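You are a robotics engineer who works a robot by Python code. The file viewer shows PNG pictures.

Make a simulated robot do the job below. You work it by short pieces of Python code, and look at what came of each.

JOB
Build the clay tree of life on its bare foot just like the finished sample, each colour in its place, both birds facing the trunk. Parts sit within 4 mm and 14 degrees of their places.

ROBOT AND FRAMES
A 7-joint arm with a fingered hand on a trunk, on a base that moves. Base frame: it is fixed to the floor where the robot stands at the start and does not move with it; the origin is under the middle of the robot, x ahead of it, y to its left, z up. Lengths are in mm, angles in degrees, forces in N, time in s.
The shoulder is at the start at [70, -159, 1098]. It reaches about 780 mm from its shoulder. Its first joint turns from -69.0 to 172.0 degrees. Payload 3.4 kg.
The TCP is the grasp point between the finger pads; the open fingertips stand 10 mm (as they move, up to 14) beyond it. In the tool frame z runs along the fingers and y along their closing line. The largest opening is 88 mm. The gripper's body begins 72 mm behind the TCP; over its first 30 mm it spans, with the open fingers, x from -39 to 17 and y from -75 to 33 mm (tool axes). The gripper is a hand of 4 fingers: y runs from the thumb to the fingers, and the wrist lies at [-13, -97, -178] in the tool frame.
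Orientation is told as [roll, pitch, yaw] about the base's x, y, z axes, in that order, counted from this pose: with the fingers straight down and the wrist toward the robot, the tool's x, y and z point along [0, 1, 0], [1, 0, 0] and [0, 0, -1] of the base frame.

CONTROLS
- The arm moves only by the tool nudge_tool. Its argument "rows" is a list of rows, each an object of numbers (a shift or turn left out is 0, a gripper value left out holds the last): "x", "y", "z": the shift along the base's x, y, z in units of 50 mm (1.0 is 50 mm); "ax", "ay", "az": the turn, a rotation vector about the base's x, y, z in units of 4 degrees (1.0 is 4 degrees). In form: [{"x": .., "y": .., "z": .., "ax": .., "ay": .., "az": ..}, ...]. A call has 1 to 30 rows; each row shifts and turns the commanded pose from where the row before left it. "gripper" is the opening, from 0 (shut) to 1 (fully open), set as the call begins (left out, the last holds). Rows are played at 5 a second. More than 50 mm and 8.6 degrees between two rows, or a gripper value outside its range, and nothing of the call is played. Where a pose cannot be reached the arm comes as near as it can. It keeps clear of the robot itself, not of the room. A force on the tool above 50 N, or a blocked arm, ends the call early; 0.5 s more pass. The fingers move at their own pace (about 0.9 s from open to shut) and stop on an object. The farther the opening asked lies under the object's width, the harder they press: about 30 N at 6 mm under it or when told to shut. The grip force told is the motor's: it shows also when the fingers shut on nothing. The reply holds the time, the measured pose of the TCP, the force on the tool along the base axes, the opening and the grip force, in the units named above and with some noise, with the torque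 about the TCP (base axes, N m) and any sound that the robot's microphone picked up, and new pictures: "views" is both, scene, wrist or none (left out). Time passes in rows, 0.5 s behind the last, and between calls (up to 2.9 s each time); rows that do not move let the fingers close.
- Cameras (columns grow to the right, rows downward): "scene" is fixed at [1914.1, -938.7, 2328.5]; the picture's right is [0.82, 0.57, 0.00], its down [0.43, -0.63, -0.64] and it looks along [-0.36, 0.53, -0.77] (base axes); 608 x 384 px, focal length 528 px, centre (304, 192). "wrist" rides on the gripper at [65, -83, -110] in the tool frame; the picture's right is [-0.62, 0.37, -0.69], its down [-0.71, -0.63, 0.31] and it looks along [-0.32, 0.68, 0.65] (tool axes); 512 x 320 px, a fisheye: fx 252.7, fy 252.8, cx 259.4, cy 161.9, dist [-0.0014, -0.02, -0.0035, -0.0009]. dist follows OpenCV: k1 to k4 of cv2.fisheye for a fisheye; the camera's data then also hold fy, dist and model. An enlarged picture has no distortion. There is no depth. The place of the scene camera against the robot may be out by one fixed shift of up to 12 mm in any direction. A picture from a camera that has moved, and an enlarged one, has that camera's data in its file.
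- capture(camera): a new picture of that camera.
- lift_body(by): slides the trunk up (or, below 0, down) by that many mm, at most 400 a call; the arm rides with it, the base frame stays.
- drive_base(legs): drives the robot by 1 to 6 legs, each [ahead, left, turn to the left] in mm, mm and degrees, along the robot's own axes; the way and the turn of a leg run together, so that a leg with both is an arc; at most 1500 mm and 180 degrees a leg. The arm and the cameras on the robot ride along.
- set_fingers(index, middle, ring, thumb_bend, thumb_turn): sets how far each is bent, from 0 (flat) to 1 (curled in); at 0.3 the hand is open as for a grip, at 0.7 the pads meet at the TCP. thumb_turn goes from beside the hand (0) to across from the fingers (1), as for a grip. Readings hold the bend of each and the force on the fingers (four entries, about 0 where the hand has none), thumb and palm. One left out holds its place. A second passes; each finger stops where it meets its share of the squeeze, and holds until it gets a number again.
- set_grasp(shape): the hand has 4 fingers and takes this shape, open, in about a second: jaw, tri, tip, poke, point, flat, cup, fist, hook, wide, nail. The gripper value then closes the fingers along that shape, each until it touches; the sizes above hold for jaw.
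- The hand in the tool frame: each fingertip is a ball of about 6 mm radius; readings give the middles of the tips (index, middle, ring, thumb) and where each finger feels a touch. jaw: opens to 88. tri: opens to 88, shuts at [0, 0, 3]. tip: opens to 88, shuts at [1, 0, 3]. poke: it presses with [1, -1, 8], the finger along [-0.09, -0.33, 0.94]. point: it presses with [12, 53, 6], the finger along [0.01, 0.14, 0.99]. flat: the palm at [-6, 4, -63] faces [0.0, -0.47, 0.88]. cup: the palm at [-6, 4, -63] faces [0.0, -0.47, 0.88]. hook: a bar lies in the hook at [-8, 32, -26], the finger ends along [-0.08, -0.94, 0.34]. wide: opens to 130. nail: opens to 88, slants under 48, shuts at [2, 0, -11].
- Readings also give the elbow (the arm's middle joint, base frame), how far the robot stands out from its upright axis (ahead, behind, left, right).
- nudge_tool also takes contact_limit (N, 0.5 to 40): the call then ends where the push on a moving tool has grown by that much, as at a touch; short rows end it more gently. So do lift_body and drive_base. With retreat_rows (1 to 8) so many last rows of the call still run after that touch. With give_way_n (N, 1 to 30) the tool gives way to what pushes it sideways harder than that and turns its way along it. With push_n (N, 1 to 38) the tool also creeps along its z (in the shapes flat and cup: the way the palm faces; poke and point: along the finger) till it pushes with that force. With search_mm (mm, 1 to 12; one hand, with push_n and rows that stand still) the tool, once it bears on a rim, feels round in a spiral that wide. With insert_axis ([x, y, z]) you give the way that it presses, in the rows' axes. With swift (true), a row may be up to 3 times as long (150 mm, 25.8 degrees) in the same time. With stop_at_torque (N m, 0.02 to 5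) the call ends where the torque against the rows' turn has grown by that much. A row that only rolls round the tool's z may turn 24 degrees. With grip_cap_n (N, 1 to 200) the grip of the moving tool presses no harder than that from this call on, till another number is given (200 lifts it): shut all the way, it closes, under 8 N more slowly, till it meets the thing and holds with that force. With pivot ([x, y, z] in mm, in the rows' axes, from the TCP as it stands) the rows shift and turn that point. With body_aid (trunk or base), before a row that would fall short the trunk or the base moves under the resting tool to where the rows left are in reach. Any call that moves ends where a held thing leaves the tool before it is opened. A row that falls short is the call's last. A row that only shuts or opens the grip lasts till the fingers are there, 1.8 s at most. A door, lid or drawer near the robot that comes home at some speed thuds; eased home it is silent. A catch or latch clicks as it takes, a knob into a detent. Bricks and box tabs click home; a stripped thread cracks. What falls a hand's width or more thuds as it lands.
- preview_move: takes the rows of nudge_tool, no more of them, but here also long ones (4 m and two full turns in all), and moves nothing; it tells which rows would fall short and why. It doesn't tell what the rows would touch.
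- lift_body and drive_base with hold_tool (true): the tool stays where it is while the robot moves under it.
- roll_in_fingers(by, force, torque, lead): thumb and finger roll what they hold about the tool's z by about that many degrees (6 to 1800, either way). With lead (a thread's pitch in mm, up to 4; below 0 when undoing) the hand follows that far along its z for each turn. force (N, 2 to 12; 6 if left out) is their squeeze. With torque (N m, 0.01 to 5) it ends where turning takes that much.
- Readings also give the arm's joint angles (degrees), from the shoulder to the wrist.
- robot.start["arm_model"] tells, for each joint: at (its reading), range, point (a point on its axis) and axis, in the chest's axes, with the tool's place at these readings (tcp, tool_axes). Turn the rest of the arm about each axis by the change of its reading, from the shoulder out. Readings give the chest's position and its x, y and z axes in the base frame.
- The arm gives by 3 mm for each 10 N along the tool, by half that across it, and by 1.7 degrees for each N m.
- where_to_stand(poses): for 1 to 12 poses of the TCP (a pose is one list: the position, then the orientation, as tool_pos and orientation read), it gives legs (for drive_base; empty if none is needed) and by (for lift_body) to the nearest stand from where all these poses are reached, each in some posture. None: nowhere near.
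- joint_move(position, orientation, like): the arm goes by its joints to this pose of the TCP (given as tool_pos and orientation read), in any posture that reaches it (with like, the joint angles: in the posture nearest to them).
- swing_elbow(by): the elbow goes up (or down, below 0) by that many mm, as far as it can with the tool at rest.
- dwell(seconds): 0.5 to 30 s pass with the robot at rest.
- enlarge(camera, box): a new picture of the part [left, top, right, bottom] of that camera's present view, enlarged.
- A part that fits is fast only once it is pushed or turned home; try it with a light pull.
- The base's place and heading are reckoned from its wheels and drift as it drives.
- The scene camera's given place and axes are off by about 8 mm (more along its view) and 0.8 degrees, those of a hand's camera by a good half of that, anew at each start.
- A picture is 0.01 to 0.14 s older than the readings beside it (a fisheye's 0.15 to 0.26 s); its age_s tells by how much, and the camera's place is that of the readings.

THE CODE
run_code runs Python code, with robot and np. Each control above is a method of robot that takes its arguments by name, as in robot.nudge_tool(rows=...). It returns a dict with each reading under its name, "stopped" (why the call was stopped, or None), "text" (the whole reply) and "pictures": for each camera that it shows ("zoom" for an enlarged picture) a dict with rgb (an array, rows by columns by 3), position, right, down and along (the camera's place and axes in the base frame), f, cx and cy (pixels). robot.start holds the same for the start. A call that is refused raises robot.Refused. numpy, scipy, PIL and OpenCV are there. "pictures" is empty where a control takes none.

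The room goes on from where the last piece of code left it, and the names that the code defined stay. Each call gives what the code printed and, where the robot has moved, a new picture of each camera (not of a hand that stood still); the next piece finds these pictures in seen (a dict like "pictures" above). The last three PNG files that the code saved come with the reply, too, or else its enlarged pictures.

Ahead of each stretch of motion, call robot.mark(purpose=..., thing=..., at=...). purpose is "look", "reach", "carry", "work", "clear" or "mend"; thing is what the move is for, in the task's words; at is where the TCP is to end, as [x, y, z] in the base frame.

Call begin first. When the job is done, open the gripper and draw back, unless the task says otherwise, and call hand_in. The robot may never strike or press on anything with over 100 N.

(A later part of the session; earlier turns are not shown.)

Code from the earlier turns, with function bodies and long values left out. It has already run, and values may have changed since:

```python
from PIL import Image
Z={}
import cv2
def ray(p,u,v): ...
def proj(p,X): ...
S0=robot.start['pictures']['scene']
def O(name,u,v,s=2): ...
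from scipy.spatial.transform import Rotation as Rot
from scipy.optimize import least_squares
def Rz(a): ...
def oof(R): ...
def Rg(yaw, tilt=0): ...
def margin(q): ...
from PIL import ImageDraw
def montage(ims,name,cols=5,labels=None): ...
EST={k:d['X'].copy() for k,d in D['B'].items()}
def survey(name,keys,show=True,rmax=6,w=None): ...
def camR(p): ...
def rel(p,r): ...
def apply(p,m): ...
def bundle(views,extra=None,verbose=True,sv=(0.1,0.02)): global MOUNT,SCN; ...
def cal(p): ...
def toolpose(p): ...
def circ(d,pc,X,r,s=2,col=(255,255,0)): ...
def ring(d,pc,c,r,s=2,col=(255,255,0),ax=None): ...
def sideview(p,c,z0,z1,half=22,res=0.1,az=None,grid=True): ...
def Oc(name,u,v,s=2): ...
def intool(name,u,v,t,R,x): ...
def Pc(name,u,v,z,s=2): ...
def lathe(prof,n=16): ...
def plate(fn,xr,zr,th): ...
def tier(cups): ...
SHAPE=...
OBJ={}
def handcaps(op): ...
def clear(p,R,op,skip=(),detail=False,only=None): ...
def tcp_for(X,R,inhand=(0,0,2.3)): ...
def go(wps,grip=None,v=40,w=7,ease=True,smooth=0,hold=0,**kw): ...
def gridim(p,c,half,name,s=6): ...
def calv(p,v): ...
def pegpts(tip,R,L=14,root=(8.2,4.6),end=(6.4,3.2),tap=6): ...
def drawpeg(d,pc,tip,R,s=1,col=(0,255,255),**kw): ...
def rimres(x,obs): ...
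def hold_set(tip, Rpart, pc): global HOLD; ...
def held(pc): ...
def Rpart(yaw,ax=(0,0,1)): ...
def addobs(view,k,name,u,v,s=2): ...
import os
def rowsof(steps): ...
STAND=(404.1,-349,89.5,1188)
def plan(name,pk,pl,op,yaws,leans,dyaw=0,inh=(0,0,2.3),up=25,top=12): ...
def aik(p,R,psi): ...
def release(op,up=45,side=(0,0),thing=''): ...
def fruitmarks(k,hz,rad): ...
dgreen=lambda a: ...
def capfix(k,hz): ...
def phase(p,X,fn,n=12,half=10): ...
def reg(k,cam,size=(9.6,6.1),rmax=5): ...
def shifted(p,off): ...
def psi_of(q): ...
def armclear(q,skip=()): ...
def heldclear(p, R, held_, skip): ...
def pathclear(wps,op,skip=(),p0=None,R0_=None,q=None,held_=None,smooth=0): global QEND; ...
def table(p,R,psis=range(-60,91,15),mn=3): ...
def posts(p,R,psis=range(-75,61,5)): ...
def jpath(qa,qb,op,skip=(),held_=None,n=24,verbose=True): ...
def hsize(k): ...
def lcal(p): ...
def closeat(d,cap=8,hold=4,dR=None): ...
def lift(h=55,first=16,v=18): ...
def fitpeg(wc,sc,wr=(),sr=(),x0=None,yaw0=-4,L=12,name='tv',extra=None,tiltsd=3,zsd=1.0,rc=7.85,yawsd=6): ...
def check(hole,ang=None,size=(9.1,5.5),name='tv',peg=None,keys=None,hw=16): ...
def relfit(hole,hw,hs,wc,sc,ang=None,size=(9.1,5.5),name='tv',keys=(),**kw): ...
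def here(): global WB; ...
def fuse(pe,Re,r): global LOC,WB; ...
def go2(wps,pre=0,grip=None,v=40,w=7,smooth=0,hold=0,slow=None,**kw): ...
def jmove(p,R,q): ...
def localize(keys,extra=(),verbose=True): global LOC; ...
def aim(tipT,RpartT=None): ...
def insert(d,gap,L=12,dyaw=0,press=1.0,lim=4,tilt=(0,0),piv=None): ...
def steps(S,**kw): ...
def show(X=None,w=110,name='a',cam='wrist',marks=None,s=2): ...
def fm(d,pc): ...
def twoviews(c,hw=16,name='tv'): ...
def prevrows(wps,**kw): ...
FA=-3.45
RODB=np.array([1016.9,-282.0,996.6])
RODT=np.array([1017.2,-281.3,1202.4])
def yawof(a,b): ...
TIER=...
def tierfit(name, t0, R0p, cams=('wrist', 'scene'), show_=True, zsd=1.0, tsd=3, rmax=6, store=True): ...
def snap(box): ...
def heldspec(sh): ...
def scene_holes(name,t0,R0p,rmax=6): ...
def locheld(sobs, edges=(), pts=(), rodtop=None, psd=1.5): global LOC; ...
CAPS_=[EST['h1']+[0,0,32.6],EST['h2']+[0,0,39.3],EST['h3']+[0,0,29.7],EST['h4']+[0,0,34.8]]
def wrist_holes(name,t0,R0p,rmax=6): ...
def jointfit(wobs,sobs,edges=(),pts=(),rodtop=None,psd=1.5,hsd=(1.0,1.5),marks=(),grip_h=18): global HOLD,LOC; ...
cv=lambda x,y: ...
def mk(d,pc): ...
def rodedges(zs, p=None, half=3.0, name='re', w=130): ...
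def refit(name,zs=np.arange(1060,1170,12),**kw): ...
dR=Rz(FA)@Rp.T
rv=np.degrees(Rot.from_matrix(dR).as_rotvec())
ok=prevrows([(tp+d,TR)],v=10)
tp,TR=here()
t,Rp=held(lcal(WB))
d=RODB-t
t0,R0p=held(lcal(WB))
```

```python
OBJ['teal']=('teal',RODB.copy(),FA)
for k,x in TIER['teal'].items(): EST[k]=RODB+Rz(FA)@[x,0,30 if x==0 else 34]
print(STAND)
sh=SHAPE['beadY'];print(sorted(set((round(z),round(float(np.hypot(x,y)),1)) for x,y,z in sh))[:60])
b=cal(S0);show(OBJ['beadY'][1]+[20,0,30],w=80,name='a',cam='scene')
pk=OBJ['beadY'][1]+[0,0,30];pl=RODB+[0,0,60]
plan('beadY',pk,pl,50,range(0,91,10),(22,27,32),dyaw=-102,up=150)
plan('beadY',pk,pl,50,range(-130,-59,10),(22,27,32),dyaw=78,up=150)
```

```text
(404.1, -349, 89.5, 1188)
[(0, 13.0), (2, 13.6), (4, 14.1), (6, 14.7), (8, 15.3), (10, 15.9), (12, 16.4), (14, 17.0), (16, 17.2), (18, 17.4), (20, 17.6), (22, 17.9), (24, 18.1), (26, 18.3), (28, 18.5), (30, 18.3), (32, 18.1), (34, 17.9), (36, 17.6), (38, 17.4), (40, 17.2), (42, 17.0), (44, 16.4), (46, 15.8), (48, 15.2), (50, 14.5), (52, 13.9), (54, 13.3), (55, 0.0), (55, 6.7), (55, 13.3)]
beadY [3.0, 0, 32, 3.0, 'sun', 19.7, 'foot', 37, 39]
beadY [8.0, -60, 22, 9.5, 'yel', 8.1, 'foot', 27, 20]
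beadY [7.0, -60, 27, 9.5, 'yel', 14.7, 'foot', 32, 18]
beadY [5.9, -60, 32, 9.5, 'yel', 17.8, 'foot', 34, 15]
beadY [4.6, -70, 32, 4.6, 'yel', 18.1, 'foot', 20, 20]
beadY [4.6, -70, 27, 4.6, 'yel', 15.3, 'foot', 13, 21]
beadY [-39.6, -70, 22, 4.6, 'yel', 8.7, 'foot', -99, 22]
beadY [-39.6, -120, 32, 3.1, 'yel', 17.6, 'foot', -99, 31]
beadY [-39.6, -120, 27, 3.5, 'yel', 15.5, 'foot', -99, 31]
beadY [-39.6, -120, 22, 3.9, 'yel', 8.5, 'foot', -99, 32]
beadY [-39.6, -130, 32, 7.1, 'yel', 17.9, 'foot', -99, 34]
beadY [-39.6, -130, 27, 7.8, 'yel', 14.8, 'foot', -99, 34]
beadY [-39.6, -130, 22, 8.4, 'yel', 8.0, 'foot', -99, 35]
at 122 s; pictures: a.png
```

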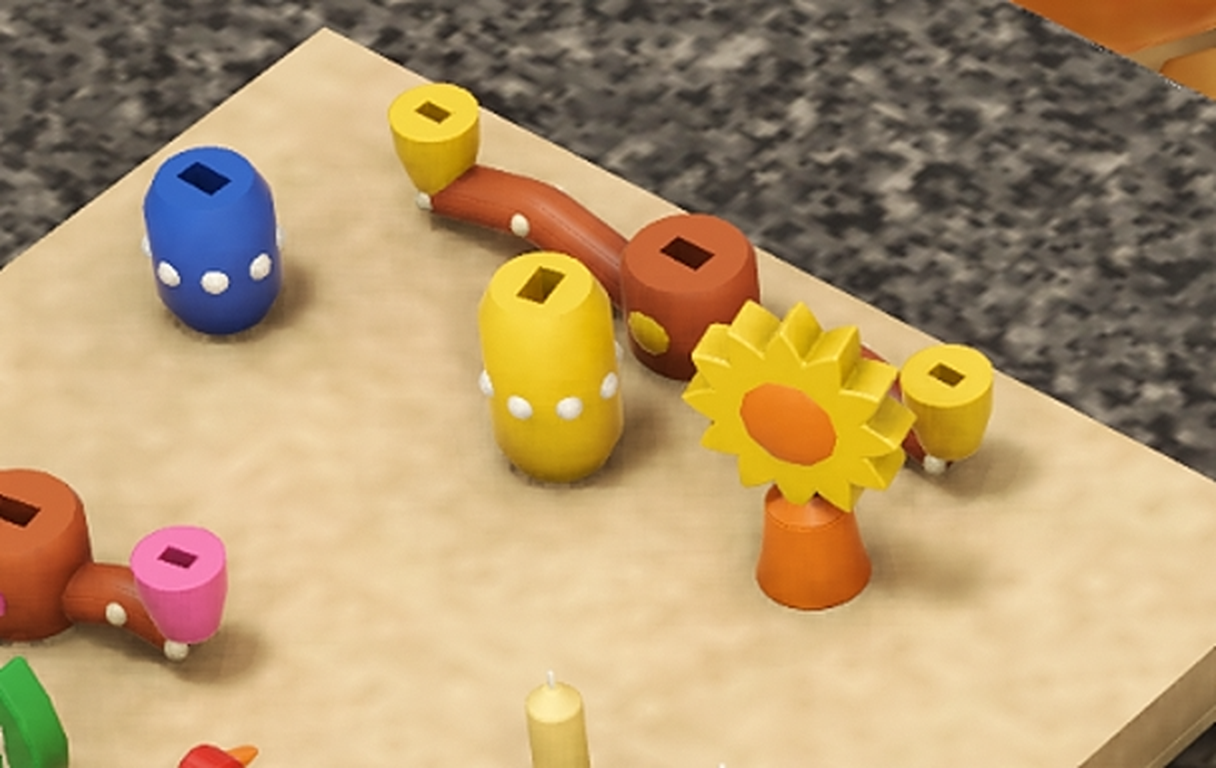

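```python
pk=OBJ['beadY'][1]+[0,0,32];pl=RODB+[0,0,62]
plan('beadY',pk,pl,48,range(-50,11,10),(24,28),dyaw=-102,up=150)
plan('beadY',pk,pl,48,range(-60,-19,10),(24,28),dyaw=78,up=150)
print(CAPS_)
```

```text
beadY [10.6, -30, 28, 15.0, 'sun', 15.3, 'foot', 46, 27]
beadY [10.1, -20, 28, 10.1, 'sun', 15.6, 'foot', 45, 36]
beadY [9.5, -20, 24, 9.5, 'sun', 10.2, 'foot', 44, 32]
beadY [9.3, -30, 24, 14.1, 'sun', 10.0, 'foot', 47, 23]
beadY [7.1, -10, 28, 7.1, 'sun', 16.0, 'foot', 41, 41]
beadY [6.5, -40, 28, 20.4, 'yel', 15.2, 'foot', 45, 16]
beadY [6.0, -10, 24, 6.0, 'sun', 10.6, 'foot', 43, 40]
beadY [5.3, -40, 24, 20.1, 'sun', 9.9, 'foot', 45, 13]
beadY [2.3, -50, 28, 15.1, 'yel', 15.4, 'foot', 41, 6]
beadY [1.3, -50, 24, 15.1, 'yel', 10.1, 'foot', 39, 3]
beadY [7.8, -60, 24, 10.0, 'yel', 10.8, 'foot', 30, 19]
beadY [6.7, -60, 28, 10.0, 'yel', 16.0, 'foot', 32, 17]
beadY [5.7, -50, 24, 15.1, 'yel', 10.3, 'foot', 39, 14]
beadY [5.2, -50, 28, 15.1, 'yel', 15.5, 'foot', 41, 13]
beadY [4.6, -20, 24, 9.5, 'sun', 10.2, 'foot', 44, 12]
beadY [4.6, -40, 24, 20.1, 'sun', 10.0, 'foot', 45, 12]
beadY [4.4, -30, 24, 14.1, 'sun', 10.0, 'foot', 47, 11]
beadY [4.3, -20, 28, 10.1, 'sun', 15.5, 'foot', 45, 11]
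beadY [4.1, -40, 28, 20.4, 'yel', 15.3, 'foot', 45, 10]
beadY [3.8, -30, 28, 15.0, 'sun', 15.3, 'foot', 46, 9]
[array([ 934.3, -316.6,  983.6]), array([ 984. , -319.6,  990.3]), array([1043.8, -323.4,  980.8]), array([1093.6, -326.3,  985.8])]
at 122 s; pictures: none, as the robot has not moved
```

```python
tp,TR=here()
Rk=Rg(-25,27);pk=OBJ['beadY'][1]+[0,0,32];Tk=tcp_for(pk,Rk,(-0.5,-0.5,2.6))
Rl=Rg(-127,27)
for h in(0,100,190): print(h);table(tcp_for(RODB+[0,0,62+h],Rl),Rl,range(-75,46,15))
print('pick');table(Tk,Rk,range(-75,46,15))
z=TR[:,2];print(z)
hov=Tk-Rk[:,2]*50
Rm=Rg(-55,25)
wps=[(tp-z*45,TR),(tp-z*45+[-35,60,55],TR),(np.array([900,-40,1110]),Rm),(hov+[10,-40,25],Rk),(hov,Rk)]
print([w[0].round() for w in wps])
pathclear(wps,44,[]);prevrows(wps,v=40,smooth=1)
```

```text
0
-75 [([104, 29, -88, 85, -148, 72, -57], 15), ([104, 29, -88, 85, 32, -72, 123], 42)]
-60 [([116, 30, -83, 85, 17, -68, 132], 39)]
-45 [([128, 31, -78, 85, 2, -66, 143], 28)]
-30 [([140, 34, -74, 85, -13, -67, 154], 18)]
-15 [([-28, 143, 110, 85, 152, 71, -16], 4), ([-28, 143, 110, 85, -28, -71, 164], 4), ([152, 37, -70, 85, 152, 71, -16], 12), ([152, 37, -70, 85, -28, -71, 164], 8)]
0 [([-15, 139, 113, 85, 138, 77, -8], 7), ([165, 41, -67, 85, 138, 77, -8], 5)]
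15 [([-3, 135, 115, 85, 126, 84, -1], 12)]
30 [([11, 130, 116, 85, 114, 93, 4], 16)]
45 [([26, 126, 115, 85, 104, 102, 7], 12)]
100
-75 [([114, 28, -101, 80, -154, 82, -62], 9), ([114, 28, -101, 80, 26, -82, 118], 33)]
-60 [([125, 27, -94, 80, 12, -79, 127], 36)]
-45 [([136, 26, -88, 80, -1, -78, 136], 33)]
-30 [([147, 27, -82, 80, -15, -79, 146], 23)]
-15 [([158, 29, -75, 80, 152, 82, -25], 12), ([158, 29, -75, 80, -28, -82, 155], 12)]
0 []
15 [([0, 144, 116, 80, 128, 95, -11], 3)]
30 [([11, 139, 120, 80, 117, 103, -6], 7)]
45 [([22, 134, 124, 80, 106, 111, -2], 3)]
190
-75 [([124, 29, -111, 68, -160, 92, -66], 4), ([124, 29, -111, 68, 20, -92, 114], 22)]
-60 [([133, 27, -103, 68, 8, -90, 122], 24)]
-45 [([142, 25, -95, 68, -5, -90, 130], 24)]
-30 [([152, 25, -87, 68, -17, -92, 138], 18)]
-15 [([161, 26, -78, 68, 151, 95, -34], 9), ([161, 26, -78, 68, -29, -95, 146], 9)]
0 []
15 []
30 []
45 []
pick
-75 []
-60 [([105, -19, -57, 82, -150, 32, -82], 3), ([105, -19, -57, 82, 30, -32, 98], 3)]
-45 [([113, -13, -44, 82, 3, -29, 116], 10)]
-30 [([119, -5, -32, 82, 154, 31, -45], 9), ([119, -5, -32, 82, -26, -31, 135], 18)]
-15 [([124, 4, -21, 82, 131, 37, -31], 27), ([124, 4, -21, 82, -49, -37, 149], 23)]
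0 [([127, 14, -10, 82, 114, 45, -23], 36), ([127, 14, -10, 82, -66, -45, 157], 15)]
15 [([127, 24, 1, 82, 100, 54, -19], 42), ([127, 24, 1, 82, -80, -54, 161], 11)]
30 [([126, 34, 13, 82, 88, 64, -19], 43), ([126, 34, 13, 82, -92, -64, 161], 10)]
45 [([122, 43, 27, 82, 77, 73, -20], 41), ([122, 43, 27, 82, -103, -73, 160], 11)]
[ 0.4  0.1 -0.9]
[array([1000., -289., 1058.]), array([ 965., -229., 1113.]), array([ 900,  -40, 1110]), array([ 829.,  146., 1051.]), array([ 819.,  186., 1026.])]
hand [(4.1, 'foot', [985.0, -263.0, 1081.0]), (5.6, 'teal', [1011.0, -284.0, 1029.0])] 
arm (75, 'foot', [1011.0, -284.0, 1029.0]) margin (3, np.float64(0.0)) maxerr 0.0 end q [119. -19. -48.  90.  12. -29. 105.] psi -49
16 rows: every row is in reach
at 122 s; pictures: scene, wrist
```

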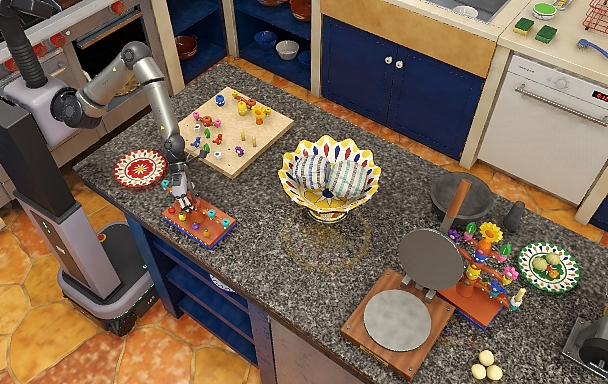

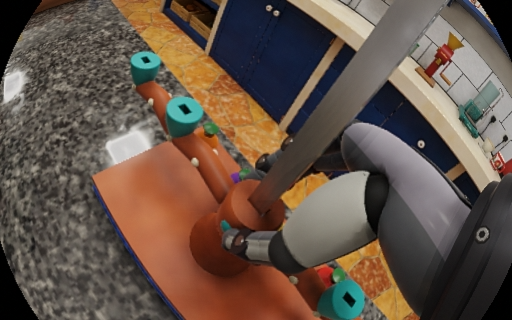

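```python
tp,TR=here();z=TR[:,2]
wps=[(tp-z*30,TR),(tp-z*80+[-18,4,0],TR)]
pathclear(wps,44,[]);qa=QEND.copy();print(wps[-1][0])
hov=Tk-Rk[:,2]*55+[0,0,10]
for q,psi in posts(hov,Rk,range(-40,20,10)):
    if q[5]<0 and q[0]>0: print(psi,q.round(),round(margin(q)));jpath(qa,q,44)
```

```text
hand [(5.4, 'teal', [1012.0, -284.0, 1028.0]), (11.3, 'teal', [1007.0, -286.0, 1040.0])] 
arm (74, 'foot', [1012.0, -284.0, 1028.0]) margin (24, np.float64(0.0)) maxerr 0.0 end q [146.   9. -87. 126.   2. -15.  90.] psi -34
[ 968.3 -289.3 1089.8]
-40 [126. -15. -41.  91.  -4. -30. 116.] 8
joint path: hand (4.6, 'foot', [982.0, -249.0, 1099.0]) arm (118, 'foot') held None dev 95 zmin 1040 zmax 1112 max tilt 29 dq [-20. -24.  46. -35.  -6. -15.  26.]
-30 [130.  -9. -33.  91. -23. -32. 129.] 14
joint path: hand (6.2, 'foot', [980.0, -248.0, 1093.0]) arm (118, 'foot') held None dev 82 zmin 1040 zmax 1096 max tilt 27 dq [-16. -18.  54. -35. -24. -17.  39.]
-20 [134.  -3. -26.  91. -39. -35. 140.] 20
joint path: hand (8.2, 'foot', [978.0, -248.0, 1088.0]) arm (118, 'foot') held None dev 71 zmin 1040 zmax 1090 max tilt 27 dq [-12. -12.  61. -35. -41. -20.  50.]
-10 [137.   4. -19.  91. -52. -40. 148.] 24
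joint path: hand (10.5, 'foot', [975.0, -248.0, 1082.0]) arm (118, 'foot') held None dev 63 zmin 1036 zmax 1090 max tilt 27 dq [ -9.  -5.  68. -35. -54. -25.  58.]
0 [139.  11. -12.  91. -63. -46. 153.] 19
joint path: hand (13.2, 'foot', [972.0, -248.0, 1076.0]) arm (118, 'foot') held None dev 63 zmin 1018 zmax 1090 max tilt 27 dq [ -7.   2.  75. -35. -65. -31.  64.]
10 [140.  18.  -6.  91. -73. -53. 157.] 15
joint path: hand (11.3, 'birdR', [895.0, 34.0, 999.0]) arm (118, 'foot') held None dev 72 zmin 998 zmax 1090 max tilt 27 dq [ -6.   9.  81. -35. -75. -38.  67.]
at 122 s; pictures: none, as the robot has not moved
```

```python
tp,TR=here();z=TR[:,2]
wps=[(tp-z*30,TR),(tp-z*85+[-32,4,0],TR)]
pathclear(wps,45,[]);qa=QEND.copy()
hov=Tk-Rk[:,2]*55+[0,0,10]
qb=[q for q,psi in posts(hov,Rk,[-15]) if q[5]<0 and q[0]>0][0];c,dev=jpath(qa,qb,45)
if c>12:
    robot.mark(purpose='clear',thing='teal tier',at=wps[-1][0].round(1).tolist())
    r=go2(wps,pre=2,grip=0.52,v=22,smooth=1)
    if not r['stopped']:
        c,dev=jpath(np.array(r['joint angles']),qb,45)
        if c>12:
            robot.mark(purpose='reach',thing='yellow bead',at=Tk.round(1).tolist())
            r=jmove(hov,Rk,qb)
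show(RODB+[0,0,20],w=110,name='a',cam='scene')
```

```text
hand [(5.9, 'teal', [1012.0, -284.0, 1028.0]), (11.9, 'teal', [1007.0, -286.0, 1040.0])] 
arm (74, 'foot', [1012.0, -284.0, 1028.0]) margin (24, np.float64(0.0)) maxerr 0.0 end q [146.   6. -88. 130.   2. -15.  89.] psi -34
joint path: hand (22.9, 'foot', [962.0, -250.0, 1090.0]) arm (134, 'foot') held None dev 67 zmin 1040 zmax 1094 max tilt 27 dq [-11.  -5.  65. -39. -48. -23.  55.]
stop: None | t 125.2 pos [952.5, -291.8, 1092.5] ori [23.7, 0.8, -71.8] F [-0.3, 0.2, 0.3] open 45.2 grip 0.0
   q [147.1, 5.9, -87.6, 130.3, -1.5, -14.2, 92.2] elbow [620.5, -128.4, 1421.0] base [404.1, -348.1, 89.5] chest [404.7, -348.8, 1187.9]
   pose [952.61, -290.57, 1093.64] aim-read [-0.3, 1.2, 1.7] [-0.1, 0.1, 0.0] psi -34 meanF None
joint path: hand (22.8, 'foot', [965.0, -231.0, 1088.0]) arm (135, 'foot') held None dev 69 zmin 1040 zmax 1094 max tilt 27 dq [-12.  -5.  65. -39. -44. -23.  52.]
stop: None | t 128.2 pos [818.1, 183.5, 1039.0] ori [27.0, 0.0, -25.2] F [1.3, 1.1, 0.7] open 45.2 grip 0.1
   q [135.8, 1.3, -21.4, 91.4, -47.6, -38.4, 145.7] elbow [581.2, -66.5, 1370.1] base [404.1, -348.1, 89.6] chest [403.8, -348.0, 1188.1]
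   pose [818.0, 183.87, 1040.0] aim-read [0.1, -0.3, 0.8] [0.0, 0.0, 0.1] psi -14 meanF None
at 128 s; pictures: scene, wrist, a.png
```

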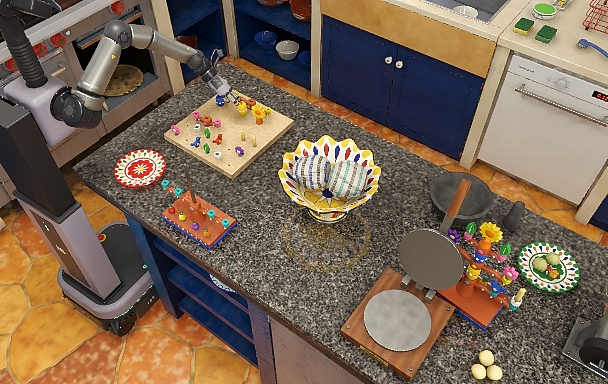

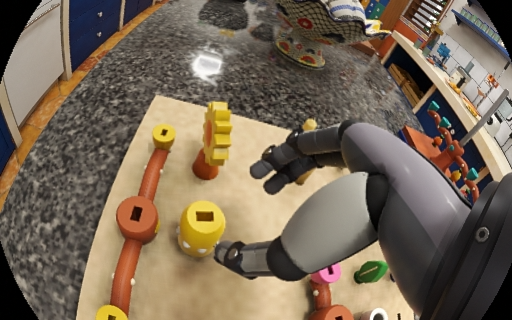

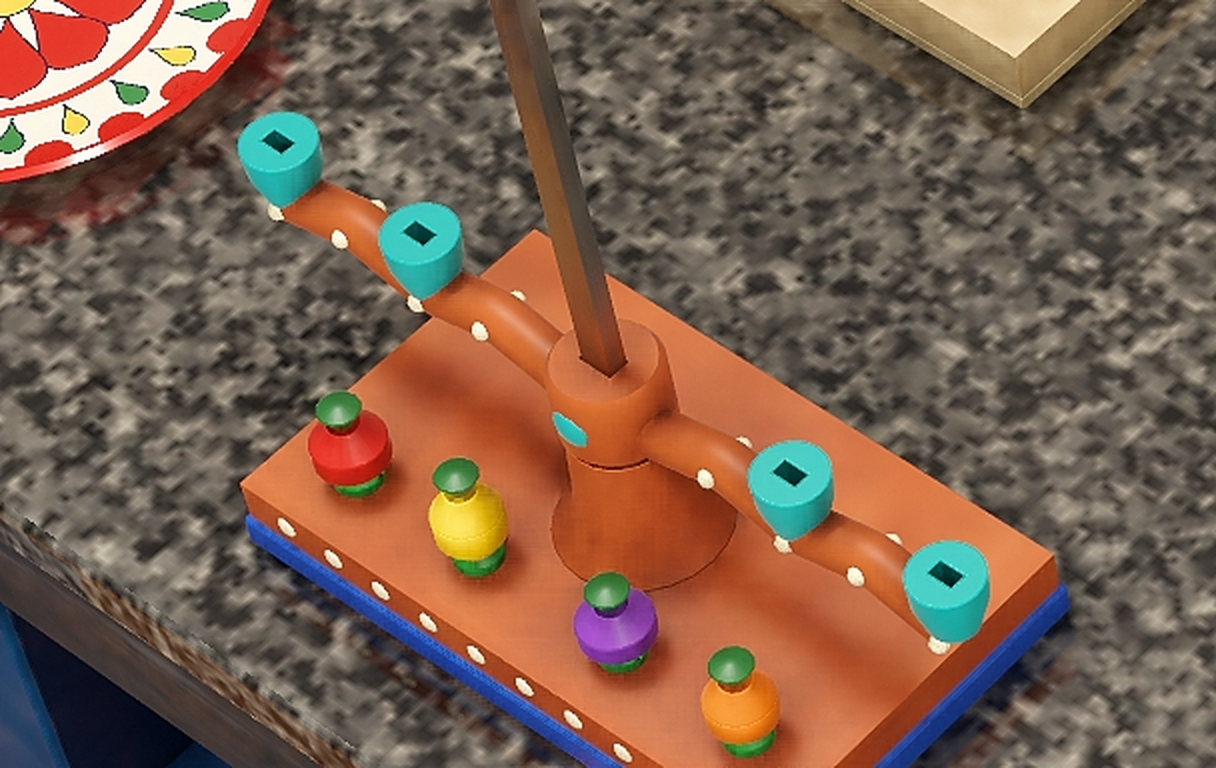

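```python
so=scene_holes('teal',RODB,Rz(FA))
for k,loc,(o,d) in so:
    X=o+d*(RODB[2]+loc[2]-o[2])/d[2];print(k,X.round(2).tolist(),(X-EST[k]).round(2).tolist())
localize(['yelW','yelH','yelE','beadY','beadB','pinkH','pinkE'])
t,Rp=tierfit('beadY',OBJ['beadY'][1],Rz(98),store=False,zsd=0.3,tsd=0.2)
p=show(np.array([908,205,990.]),w=100,name='sunA');SUNOBS=[lcal(p)]
show(np.array([908,205,990.]),w=50,name='sunS',cam='scene')
```

```text
tealWW [882.72, -272.46, 1030.6] [0.58, 1.42, 0.0]
tealW [942.38, -276.64, 1030.6] [0.34, 0.85, 0.0]
tealE [1091.62, -287.14, 1030.6] [-0.14, -0.62, 0.0]
tealEE [1151.3, -291.3, 1030.6] [-0.36, -1.18, 0.0]
  localize ['yelH', 'yelE', 'beadY'] pose [816.81, 185.18, 1040.09] shift [-1.18, 1.3, 0.09] rot [0.03, -0.04, 0.03] res [0.08, 0.09, 0.08]
tier beadY [828.44, 207.25, 946.8] rpy [0.0, -0.0, 99.47] delta [0.0, -0.01, 0.0, 0.0, 0.0, 1.47] sd [0.33, 0.28, 0.3, 0.2, 0.2, 0.69]
    [('beadYw', 0.0)] [('beadYw', np.float64(1.5))]
at 128 s; pictures: m.png, sunA.png, sunS.png
```

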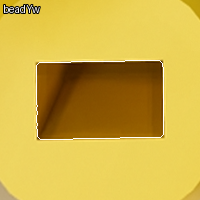

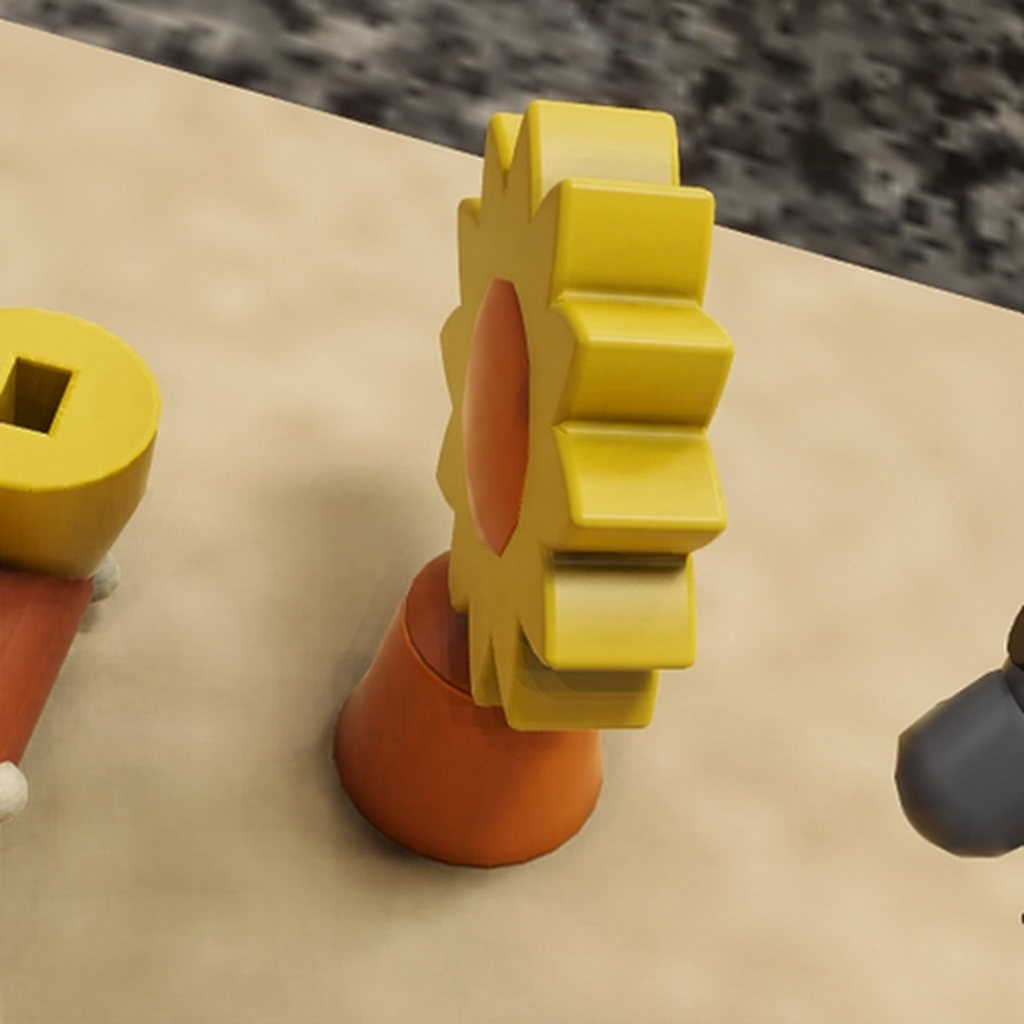

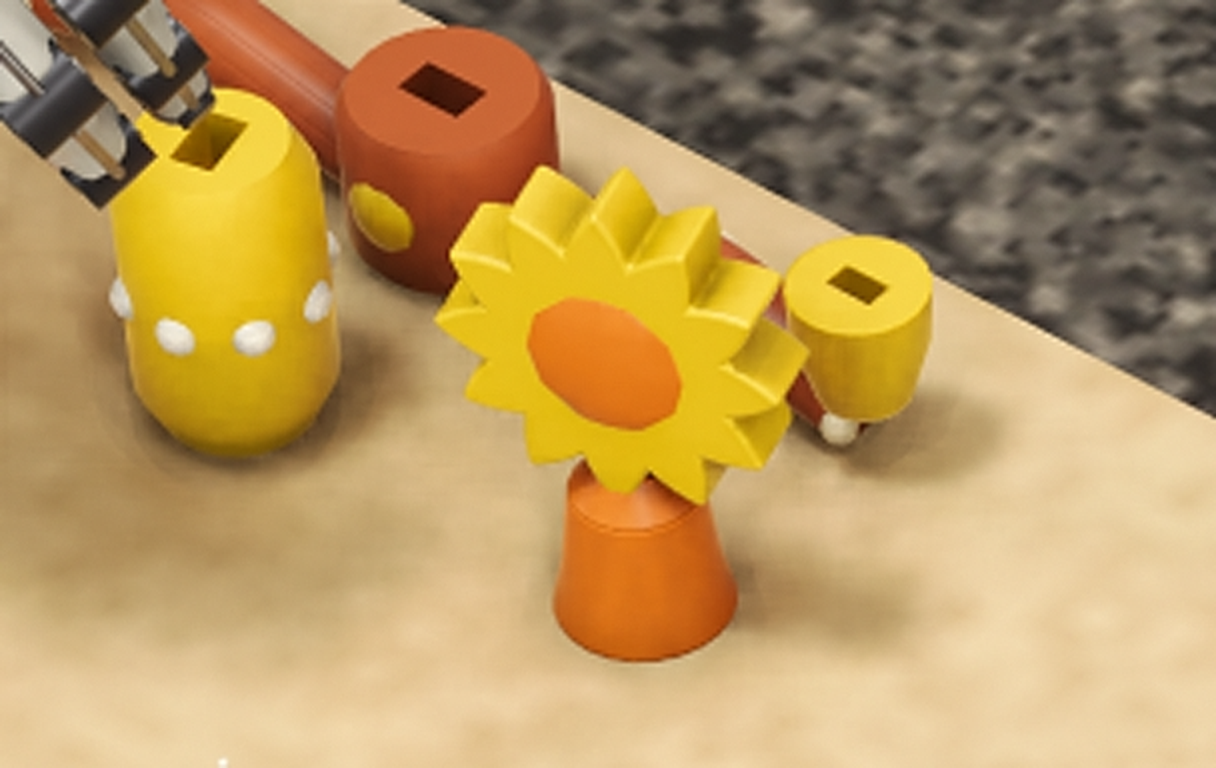

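```python
OBJ['beadY']=('beadY',np.array([828.44,207.25,946.8]),99.5)
for k,v in dict(tealWW=[882.5,-272.6,1030.6],tealW=[942.2,-276.7,1030.6],tealH=[1016.9,-281.9,1026.6],tealE=[1091.6,-287.1,1030.6],tealEE=[1151.4,-291.3,1030.6]).items(): EST[k]=np.array(v)
OBJ['teal']=('teal',RODB.copy(),-4.0)
pk=OBJ['beadY'][1]+[0,0,31];Tk=tcp_for(pk,Rk,(-0.8,0.3,2.6))
tp,TR=here()
wps=[(Tk-Rk[:,2]*28+[0,0,4],Rk),(Tk,Rk)]
pathclear(wps,45,['tray']);pathclear(wps,45,['tray','beadY']);print(clear(Tk,Rk,45,['tray'],detail=True))
if prevrows(wps,v=16):
    r=go2(wps,v=16,hold=2)
    localize(['yelW','yelH','yelE','beadY'])
    tp,TR=here();print('axis in hand',TR.T@(pk-tp))
    show(pk,w=130,name='a')
```

```text
hand [(3.8, 'beadY', [828.0, 207.0, 980.0]), (5.6, 'beadY', [826.0, 202.0, 992.0])] 
arm (100, 'beadB', [828.0, 207.0, 980.0]) margin (24, np.float64(0.0)) maxerr 0.0 end q [123.   3. -22.  82. -46. -36. 148.] psi -17
hand [(12.6, 'sun', [828.0, 207.0, 980.0]), (16.5, 'sun', [826.0, 202.0, 992.0])] 
arm (100, 'beadB', [828.0, 207.0, 980.0]) margin (24, np.float64(0.0)) maxerr 0.0 end q [123.   3. -22.  82. -46. -36. 148.] psi -17
{'beadY': np.float64(3.8), 'sun': np.float64(12.6), 'yel': np.float64(27.3), 'beadB': np.float64(52.0)}
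6 rows: every row is in reach
stop: None | t 129.9 pos [829.7, 205.2, 980.4] ori [27.0, 0.0, -25.2] F [-1.2, -0.6, 0.0] open 45.2 grip 0.1
   q [123.6, 2.9, -22.1, 82.4, -46.5, -35.7, 148.2] elbow [586.8, -34.4, 1317.8] base [404.1, -348.1, 89.5] chest [403.9, -347.8, 1188.1]
   pose [828.41, 206.54, 980.4] aim-read [-1.0, 0.9, 0.2] [0.0, -0.1, 0.2] psi -17 meanF [-0.37, 0.12, -0.05]
  localize ['yelH', 'yelE'] pose [829.19, 205.84, 981.59] shift [0.78, -0.71, 1.19] rot [0.08, -0.03, 0.01] res [0.1, 0.12]
axis in hand [-0.9 -1.3  3.8]
at 130 s; pictures: scene, wrist, a.png
```

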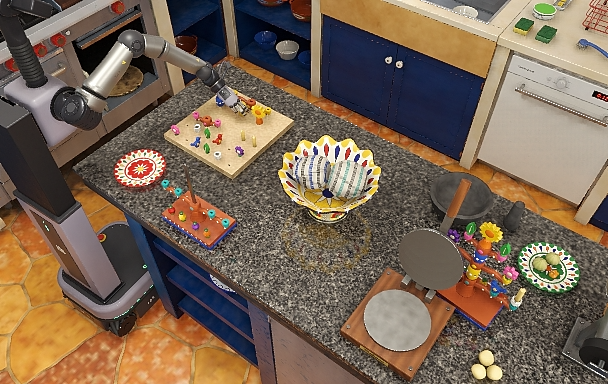

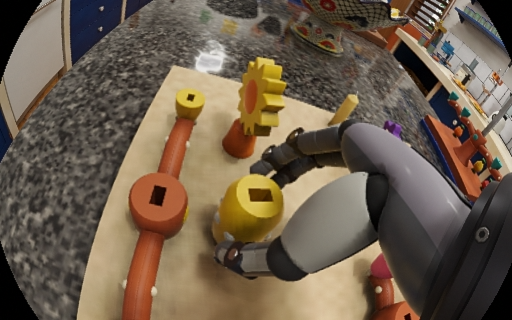

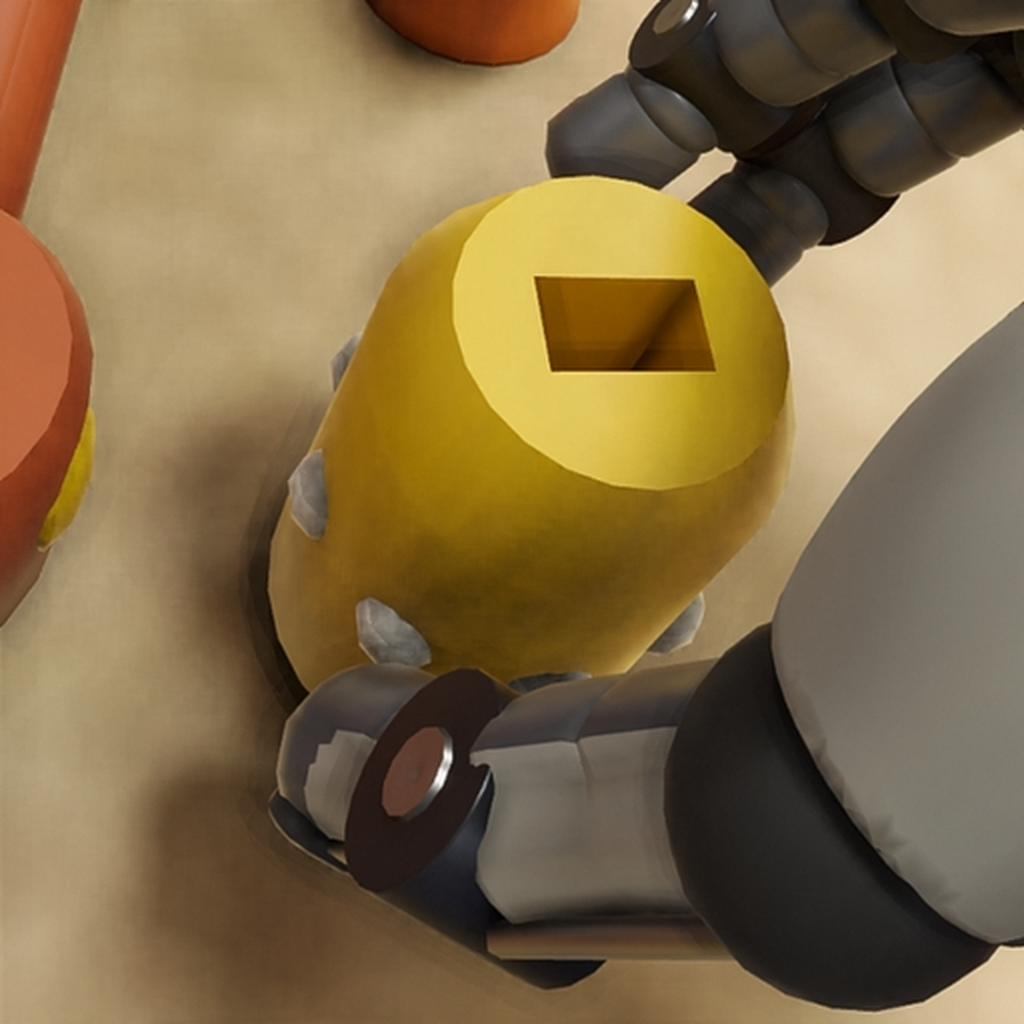

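```python
tp,TR=here()
r=closeat(TR@[0,-1.3,0],cap=10,hold=4)
localize(['yelW','yelH','yelE'])
t,Rp=tierfit('beadY',OBJ['beadY'][1],Rz(99.5),cams=('wrist',),zsd=0.3,tsd=0.3)
show(pk,w=130,name='a');REF=Z['a']
```

```text
stop: None | t 131.5 pos [828.4, 205.5, 980.4] ori [27.0, 0.0, -25.2] F [0.4, 0.2, -0.2] open 29.0 grip 8.1
   q [123.6, 2.8, -22.0, 82.4, -46.4, -35.9, 148.1] elbow [588.6, -33.7, 1322.3] base [404.1, -348.1, 89.6] chest [403.8, -347.9, 1188.1]
   pose [828.25, 206.36, 981.32] aim-read [-0.5, 0.1, 0.6] [-0.0, 0.0, -0.1] psi -17 meanF [-0.04, 0.12, 0.01]
[3.1, 3.3, 0.0, 0.1, 6.0, 0.0] [[7.2, 18.9, 3.3], [-6.7, 18.9, 3.3], [-20.8, -6.8, -50.6], [-0.7, -21.1, 2.5]]
  localize ['yelH', 'yelE'] pose [827.96, 206.68, 980.99] shift [-0.3, 0.32, -0.33] rot [-0.01, -0.0, -0.02] res [0.01, 0.02]
tier beadY [828.44, 207.25, 946.8] rpy [0.0, 0.0, 99.5] delta [0.0, 0.0, 0.0, 0.0, 0.0, 0.0] sd [4.0, 4.0, 0.3, 0.3, 0.3, 5.0]
    [] []
at 131 s; pictures: scene, wrist, a.png
```

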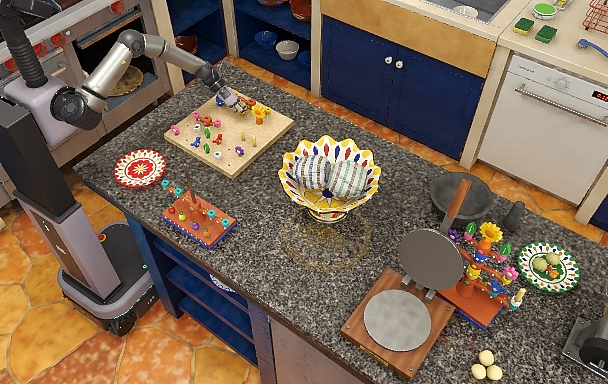

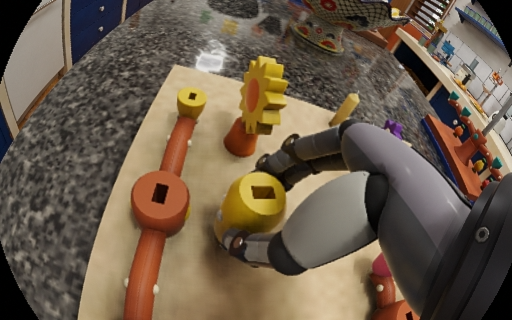

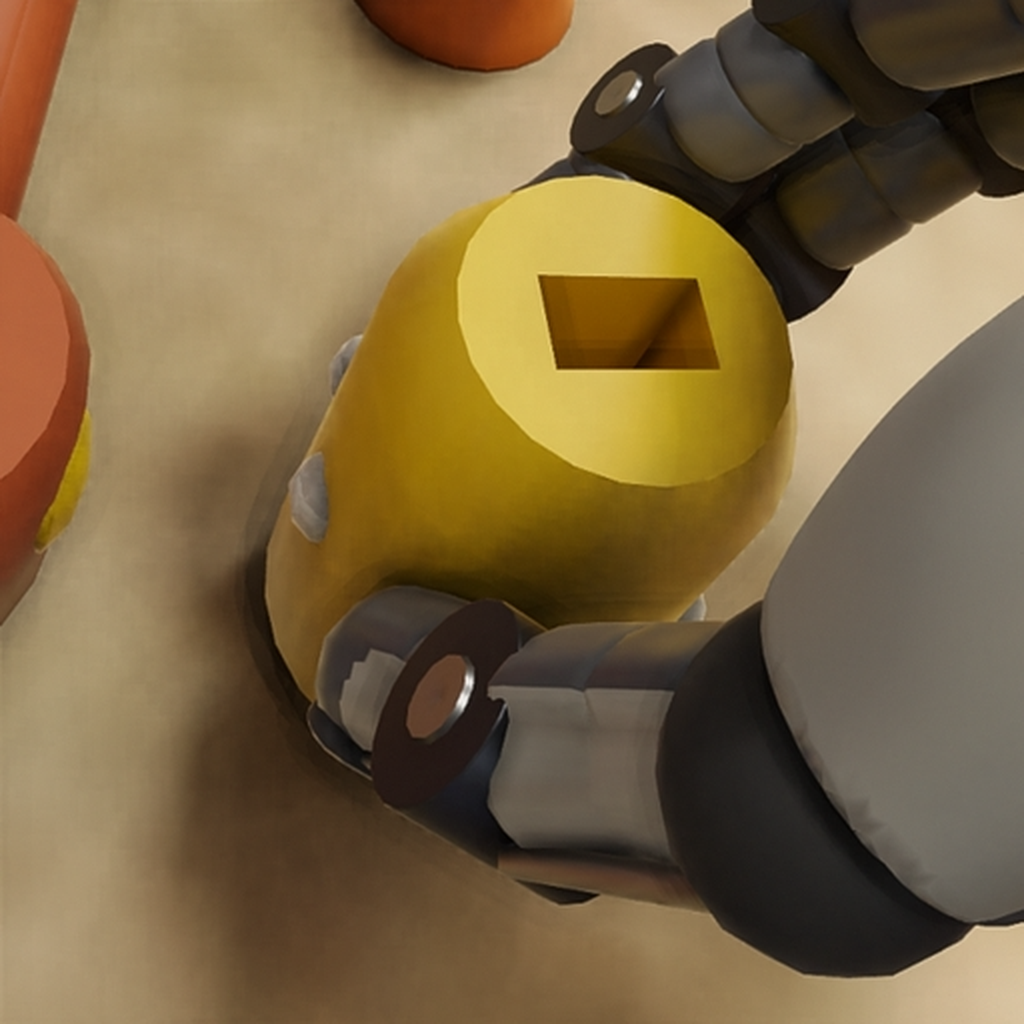

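```python
def zoombox(X,w):
    u,v=proj(lcal(WB),X);return [int(round(b)) for b in(u-w/2,v-w/2,u+w/2,v+w/2)]
def oncyl(pc,uv,t,R,r):
    o,d=ray(pc,*uv);o=R.T@(o-t);d=R.T@d;a=d[0]**2+d[1]**2;b=o[0]*d[0]+o[1]*d[1];c=o[0]**2+o[1]**2-r*r;s=(-b-np.sqrt(max(b*b-a*c,0)))/a;return o+s*d
def onplane(pc,uv,t,R,ax,val):
    o,d=ray(pc,*uv);o=R.T@(o-t);d=R.T@d;return o+d*(val-o[ax])/d[ax]
def mkref(p,feats):
    # feats: (name,(u,v) in the zoom,loc)
    global TREF;here();TREF=dict(p=p,Rc=camR(cal(p)).T@camR(cal(WB)),feats=feats)
def _prep(rgb):
    a=cv2.GaussianBlur(rgb.astype(np.float32),(0,0),1.0);return np.log(a+12)
def track(box,half=13,sr=30,name='tk'):
    here();p=snap(box);A=_prep(TREF['p']['rgb']);B=_prep(p['rgb']);out=[];b=cal(WB);log=[]
    im_=Image.fromarray(p['rgb']).resize((p['rgb'].shape[1]*2,p['rgb'].shape[0]*2),Image.LANCZOS);d=ImageDraw.Draw(im_)
    for k,(u,v),loc in TREF['feats']:
        T_=cv2.getRectSubPix(A,(2*half+1,)*2,(u,v));W=cv2.getRectSubPix(B,(2*(half+sr)+1,)*2,(u,v));c=cv2.matchTemplate(W,T_,cv2.TM_CCOEFF_NORMED);j,i=np.unravel_index(c.argmax(),c.shape)
        if not(0<i<2*sr and 0<j<2*sr) or c[j,i]<0.75: log.append((k,'lost',round(float(c[j,i]),2)));continue
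        sp=lambda a,b_,c_:0.5*(a-c_)/(a-2*b_+c_)
        du=i-sr+sp(c[j,i-1],c[j,i],c[j,i+1]);dv=j-sr+sp(c[j-1,i],c[j,i],c[j+1,i]);log.append((k,round(float(du),1),round(float(dv),1),round(float(c[j,i]),2)))
        out.append((k,np.array(loc,float),camR(b).T@ray(cal(p),u+du,v+dv)[1]));x,y=(u+du+.5)*2-.5,(v+dv+.5)*2-.5;d.ellipse([x-4,y-4,x+4,y+4],outline=(0,255,255))
    im_.save(name+'.png');Z[name]=p;print('  track',log);return out
def handfit(marks,grip_h,hsd=(0.8,3),sd=0.1):
    global HOLD
    H0=dict(HOLD);g=np.array([0,0,grip_h])
    def hold(x): Q=H0['R']@Rot.from_rotvec(np.radians(x[3:])).as_matrix();return H0['t']+H0['R']@(x[:3]+g)-Q@g,Q
    def res(x):
        ht,hR=hold(x);out=[x[:3]/hsd[0],x[3:]/hsd[1]]
        for k,loc,a in marks:e=ht+hR@loc;out.append((e-a*(e@a))/sd)
        return np.concatenate(out)
    s=least_squares(res,np.zeros(6));ht,hR=hold(s.x);HOLD=dict(t=ht,R=hR);t,Rp=held(lcal(WB))
    print('  in hand',s.x.round(2).tolist(),'sd',np.sqrt(np.diag(np.linalg.inv(s.jac.T@s.jac))).round(2).tolist(),'rms',np.sqrt((s.fun[6:]**2).mean()).round(2),'part',t.round(2).tolist(),Rot.from_matrix(Rp).as_euler('xyz',degrees=True).round(2).tolist());return t,Rp
here();pc=lcal(REF);t,Rp=held(lcal(WB))
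cl=[(539,275),(696,279),(719,369),(557,369)]
for c in cl: print(onplane(pc,O('a',*c)[1:],t,Rp,2,54.8).round(2))
for c in [(311,497),(347,365)]: print(oncyl(pc,O('a',*c)[1:],t,Rp,17.9).round(2))
BOX=zoombox(pk,130);p=snap(BOX);print(BOX,np.abs(p['rgb'].astype(float)-REF['rgb']).mean())
```

```text
[ 5.6 -4.  54.8]
[-6.9 -3.9 54.8]
[-6.9  3.8 54.8]
[ 5.7  3.7 54.8]
[17.8  1.6 31.1]
[17.8 -2.2 44.9]
[184, 148, 314, 278] 9.886993408203125
at 131 s; pictures: 831_zoom.png
```

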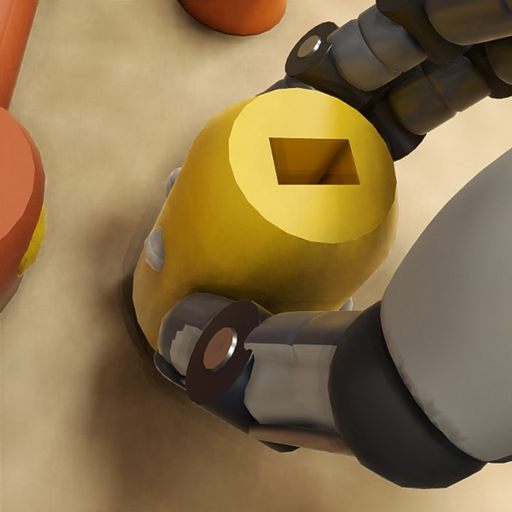

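```python
def revsil(prof,t,R,cpos,step=2.0):
    # points (local) on the outline of a body of revolution, and outward directions
    o=R.T@(cpos-t);rho=np.hypot(*o[:2]);ph=np.arctan2(o[1],o[0]);P_=[];N_=[]
    prof=np.array(prof,float);seg=[]
    for (z0,r0),(z1,r1) in zip(prof[:-1],prof[1:]):
        L=np.hypot(z1-z0,r1-r0);nr,nz=(z1-z0)/L,-(r1-r0)/L;seg.append((nr,nz))
        if nr<1e-6:continue
        c=(nr*r0-nz*(o[2]-z0))/(nr*rho)
        if abs(c)>=1:continue
        for s_ in(-1,1):
            a=ph+s_*np.arccos(c)
            for f in np.arange(step/2,L,step)/L:
                r=r0+f*(r1-r0);P_.append([r*np.cos(a),r*np.sin(a),z0+f*(z1-z0)]);N_.append([nr*np.cos(a),nr*np.sin(a),nz])
    for i in range(1,len(prof)-1):
        z,r=prof[i];(a1,b1),(a2,b2)=seg[i-1],seg[i]
        for a in np.arange(0,2*np.pi,step/max(r,1)):
            e=np.array([np.cos(a),np.sin(a),0]);X=e*r+[0,0,z];v=o-X;n1=a1*e+[0,0,b1];n2=a2*e+[0,0,b2];f1,f2=n1@v,n2@v
            if f1*f2<0 and a1*b2-a2*b1>0: n=n1*abs(f2)+n2*abs(f1);P_.append(X);N_.append(n/np.linalg.norm(n))
    return np.array(P_),np.array(N_)
def revfit(prof,t0,R0p,pics,fn,marks=(),grip_h=0,psd=(1.5,1.5,1.5),tsd=3,half=(1.6,0.8,0.5),name='rf',yawsd=3,zr=(-1e9,1e9),inner=1.0):
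    g=np.array([0,0,grip_h]);x=np.zeros(6)
    def model(x): Q=Rot.from_rotvec(np.radians(x[3:])).as_matrix()@R0p;return t0+R0p@g+x[:3]-Q@g,Q
    for h in half:
        t,R=model(x);obs=[];vis=[]
        for pc,sd in pics:
            rgb=cv2.GaussianBlur(pc['rgb'].astype(np.float32),(0,0),0.8);L,N=revsil(prof,t,R,pc['position']);k=(L[:,2]>zr[0])&(L[:,2]<zr[1]);L=L[k];N=N[k];X=L@R.T+t;Nw=N@R.T;s=np.arange(-h-inner,h+0.2,0.04)
            uv=proj(pc,X[:,None,:]+s[None,:,None]*Nw[:,None,:]).astype(np.float32);a=cv2.remap(rgb,uv[...,0],uv[...,1],cv2.INTER_LINEAR,borderValue=0);gr=np.linalg.norm(np.gradient(a,axis=1),axis=2);ins=fn(a);ni=int(inner/0.04);V=[]
            for i in range(len(L)):
                w=np.array([j>=ni and ins[i,j-ni:j-int(ni*0.55)].all() for j in range(len(s))])*gr[i];j=w.argmax()
                if w[j]>1.0 and ni<j<len(s)-2 and gr[i,j]>=gr[i,j+1] and gr[i,j]>=gr[i,j-1]:
                    obs.append((L[i],Nw[i],X[i]+s[j]*Nw[i],sd));V.append(uv[i,j])
            vis.append((pc,V,X))
        A=np.array([o[0] for o in obs]).reshape(-1,3);Nn=np.array([o[1] for o in obs]).reshape(-1,3);E=np.array([o[2] for o in obs]).reshape(-1,3);S_=np.array([o[3] for o in obs])
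        def res(x):
            t,R=model(x);e=((A@R.T+t-E)*Nn).sum(1)/S_;e=np.sign(e)*np.sqrt(np.log1p((e/0.5)**2))*0.5;out=[x[:3]/np.array(psd),x[3:5]/tsd,x[5:]/yawsd,e]
            for loc,(o,d),sd in marks:q=t+R@np.array(loc)-o;out.append((q-d*(q@d))/sd)
            return np.concatenate(out)
        s_=least_squares(res,x);x=s_.x
    t,R=model(x);ims=[]
    for pc,V,X in vis:
        im_=Image.fromarray(pc['rgb']).resize((pc['rgb'].shape[1]*2,pc['rgb'].shape[0]*2),Image.LANCZOS);d=ImageDraw.Draw(im_);L,N=revsil(prof,t,R,pc['position'],0.7);UV=(proj(pc,L@R.T+t)+.5)*2-.5
        for u,v in UV:d.ellipse([u-.6,v-.6,u+.6,v+.6],fill=(0,255,255))
        for u,v in V:u,v=(u+.5)*2-.5,(v+.5)*2-.5;d.ellipse([u-3,v-3,u+3,v+3],outline=(255,0,255))
        lo=np.maximum(UV.min(0)-50,0);hi=np.minimum(UV.max(0)+50,im_.size);ims.append(np.array(im_.crop((*lo,*hi))))
    montage(ims,name,len(ims));e=((A@R.T+t-E)*Nn).sum(1)
    print('  revfit',t.round(2).tolist(),Rot.from_matrix(R).as_euler('xyz',degrees=True).round(2).tolist(),'delta',x.round(2).tolist(),'sd',np.sqrt(np.diag(np.linalg.inv(s_.jac.T@s_.jac))).round(2).tolist(),'n',len(e),'med',np.median(np.abs(e)).round(2),'marks',np.abs(s_.fun[6+len(e):]).max().round(1) if marks else None)
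    return t,R
PROF=dict(beadY=[(0,0),(0,13),(13.7,17),(41.1,17),(54.8,13),(54.8,0)],beadB=[(0,0),(0,13),(10.5,17),(31.4,17),(41.9,13),(41.9,0)])
isY=lambda a:(a[...,2]<0.55*a[...,1])&(a[...,1]>0.62*a[...,0])&(a[...,0]>45)
mks=[([sx*6.35,sy*3.85,54.8],ray(pc,*O('a',*c)[1:]),0.12) for c,(sx,sy) in zip(cl,[(1,-1),(-1,-1),(-1,1),(1,1)])]
t1,R1=revfit(PROF['beadY'],t,Rp,[(pc,0.3)],isY,marks=mks,grip_h=30,psd=(1,1,0.3))
```

```text
revfit [828.47, 207.27, 946.65] [0.2, -0.74, 99.33] delta [0.19, -0.34, -0.15, 0.7, 0.32, -0.17] sd [0.27, 0.15, 0.23, 0.33, 0.54, 0.52] n 51 med 0.09 marks 0.3
at 131 s; pictures: rf.png
```

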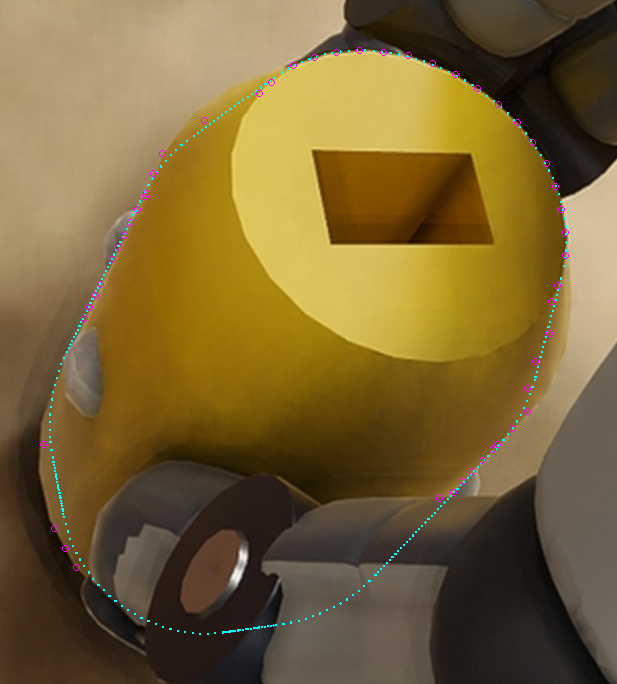

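```python
for sh_ in(10,9,8,7):
    pr=[(0,0),(0,13),(sh_,17),(54.8-sh_,17),(54.8,13),(54.8,0)];print(sh_,end='');revfit(pr,t,Rp,[(pc,0.3)],isY,marks=mks,grip_h=30,psd=(1,1,0.3),name='rf%d'%sh_)
os.remove('rf10.png');os.remove('rf7.png')
```

```text
10  revfit [827.57, 207.56, 946.82] [1.01, -1.13, 99.38] delta [-0.26, -0.18, 0.01, 0.95, 1.18, -0.11] sd [0.2, 0.09, 0.24, 0.22, 0.35, 0.52] n 60 med 0.13 marks 0.6
9  revfit [828.41, 207.28, 946.69] [0.24, -0.74, 99.33] delta [0.16, -0.33, -0.12, 0.69, 0.36, -0.17] sd [0.21, 0.1, 0.22, 0.22, 0.39, 0.52] n 63 med 0.1 marks 0.4
8  revfit [828.64, 207.0, 946.55] [0.13, -0.48, 99.25] delta [0.31, -0.48, -0.26, 0.45, 0.2, -0.25] sd [0.19, 0.09, 0.22, 0.2, 0.35, 0.52] n 62 med 0.06 marks 0.4
7  revfit [829.09, 206.8, 946.48] [-0.27, -0.22, 99.2] delta [0.53, -0.58, -0.32, 0.26, -0.23, -0.3] sd [0.18, 0.09, 0.22, 0.19, 0.34, 0.52] n 61 med 0.07 marks 0.4
at 131 s; pictures: rf9.png, rf8.png
```

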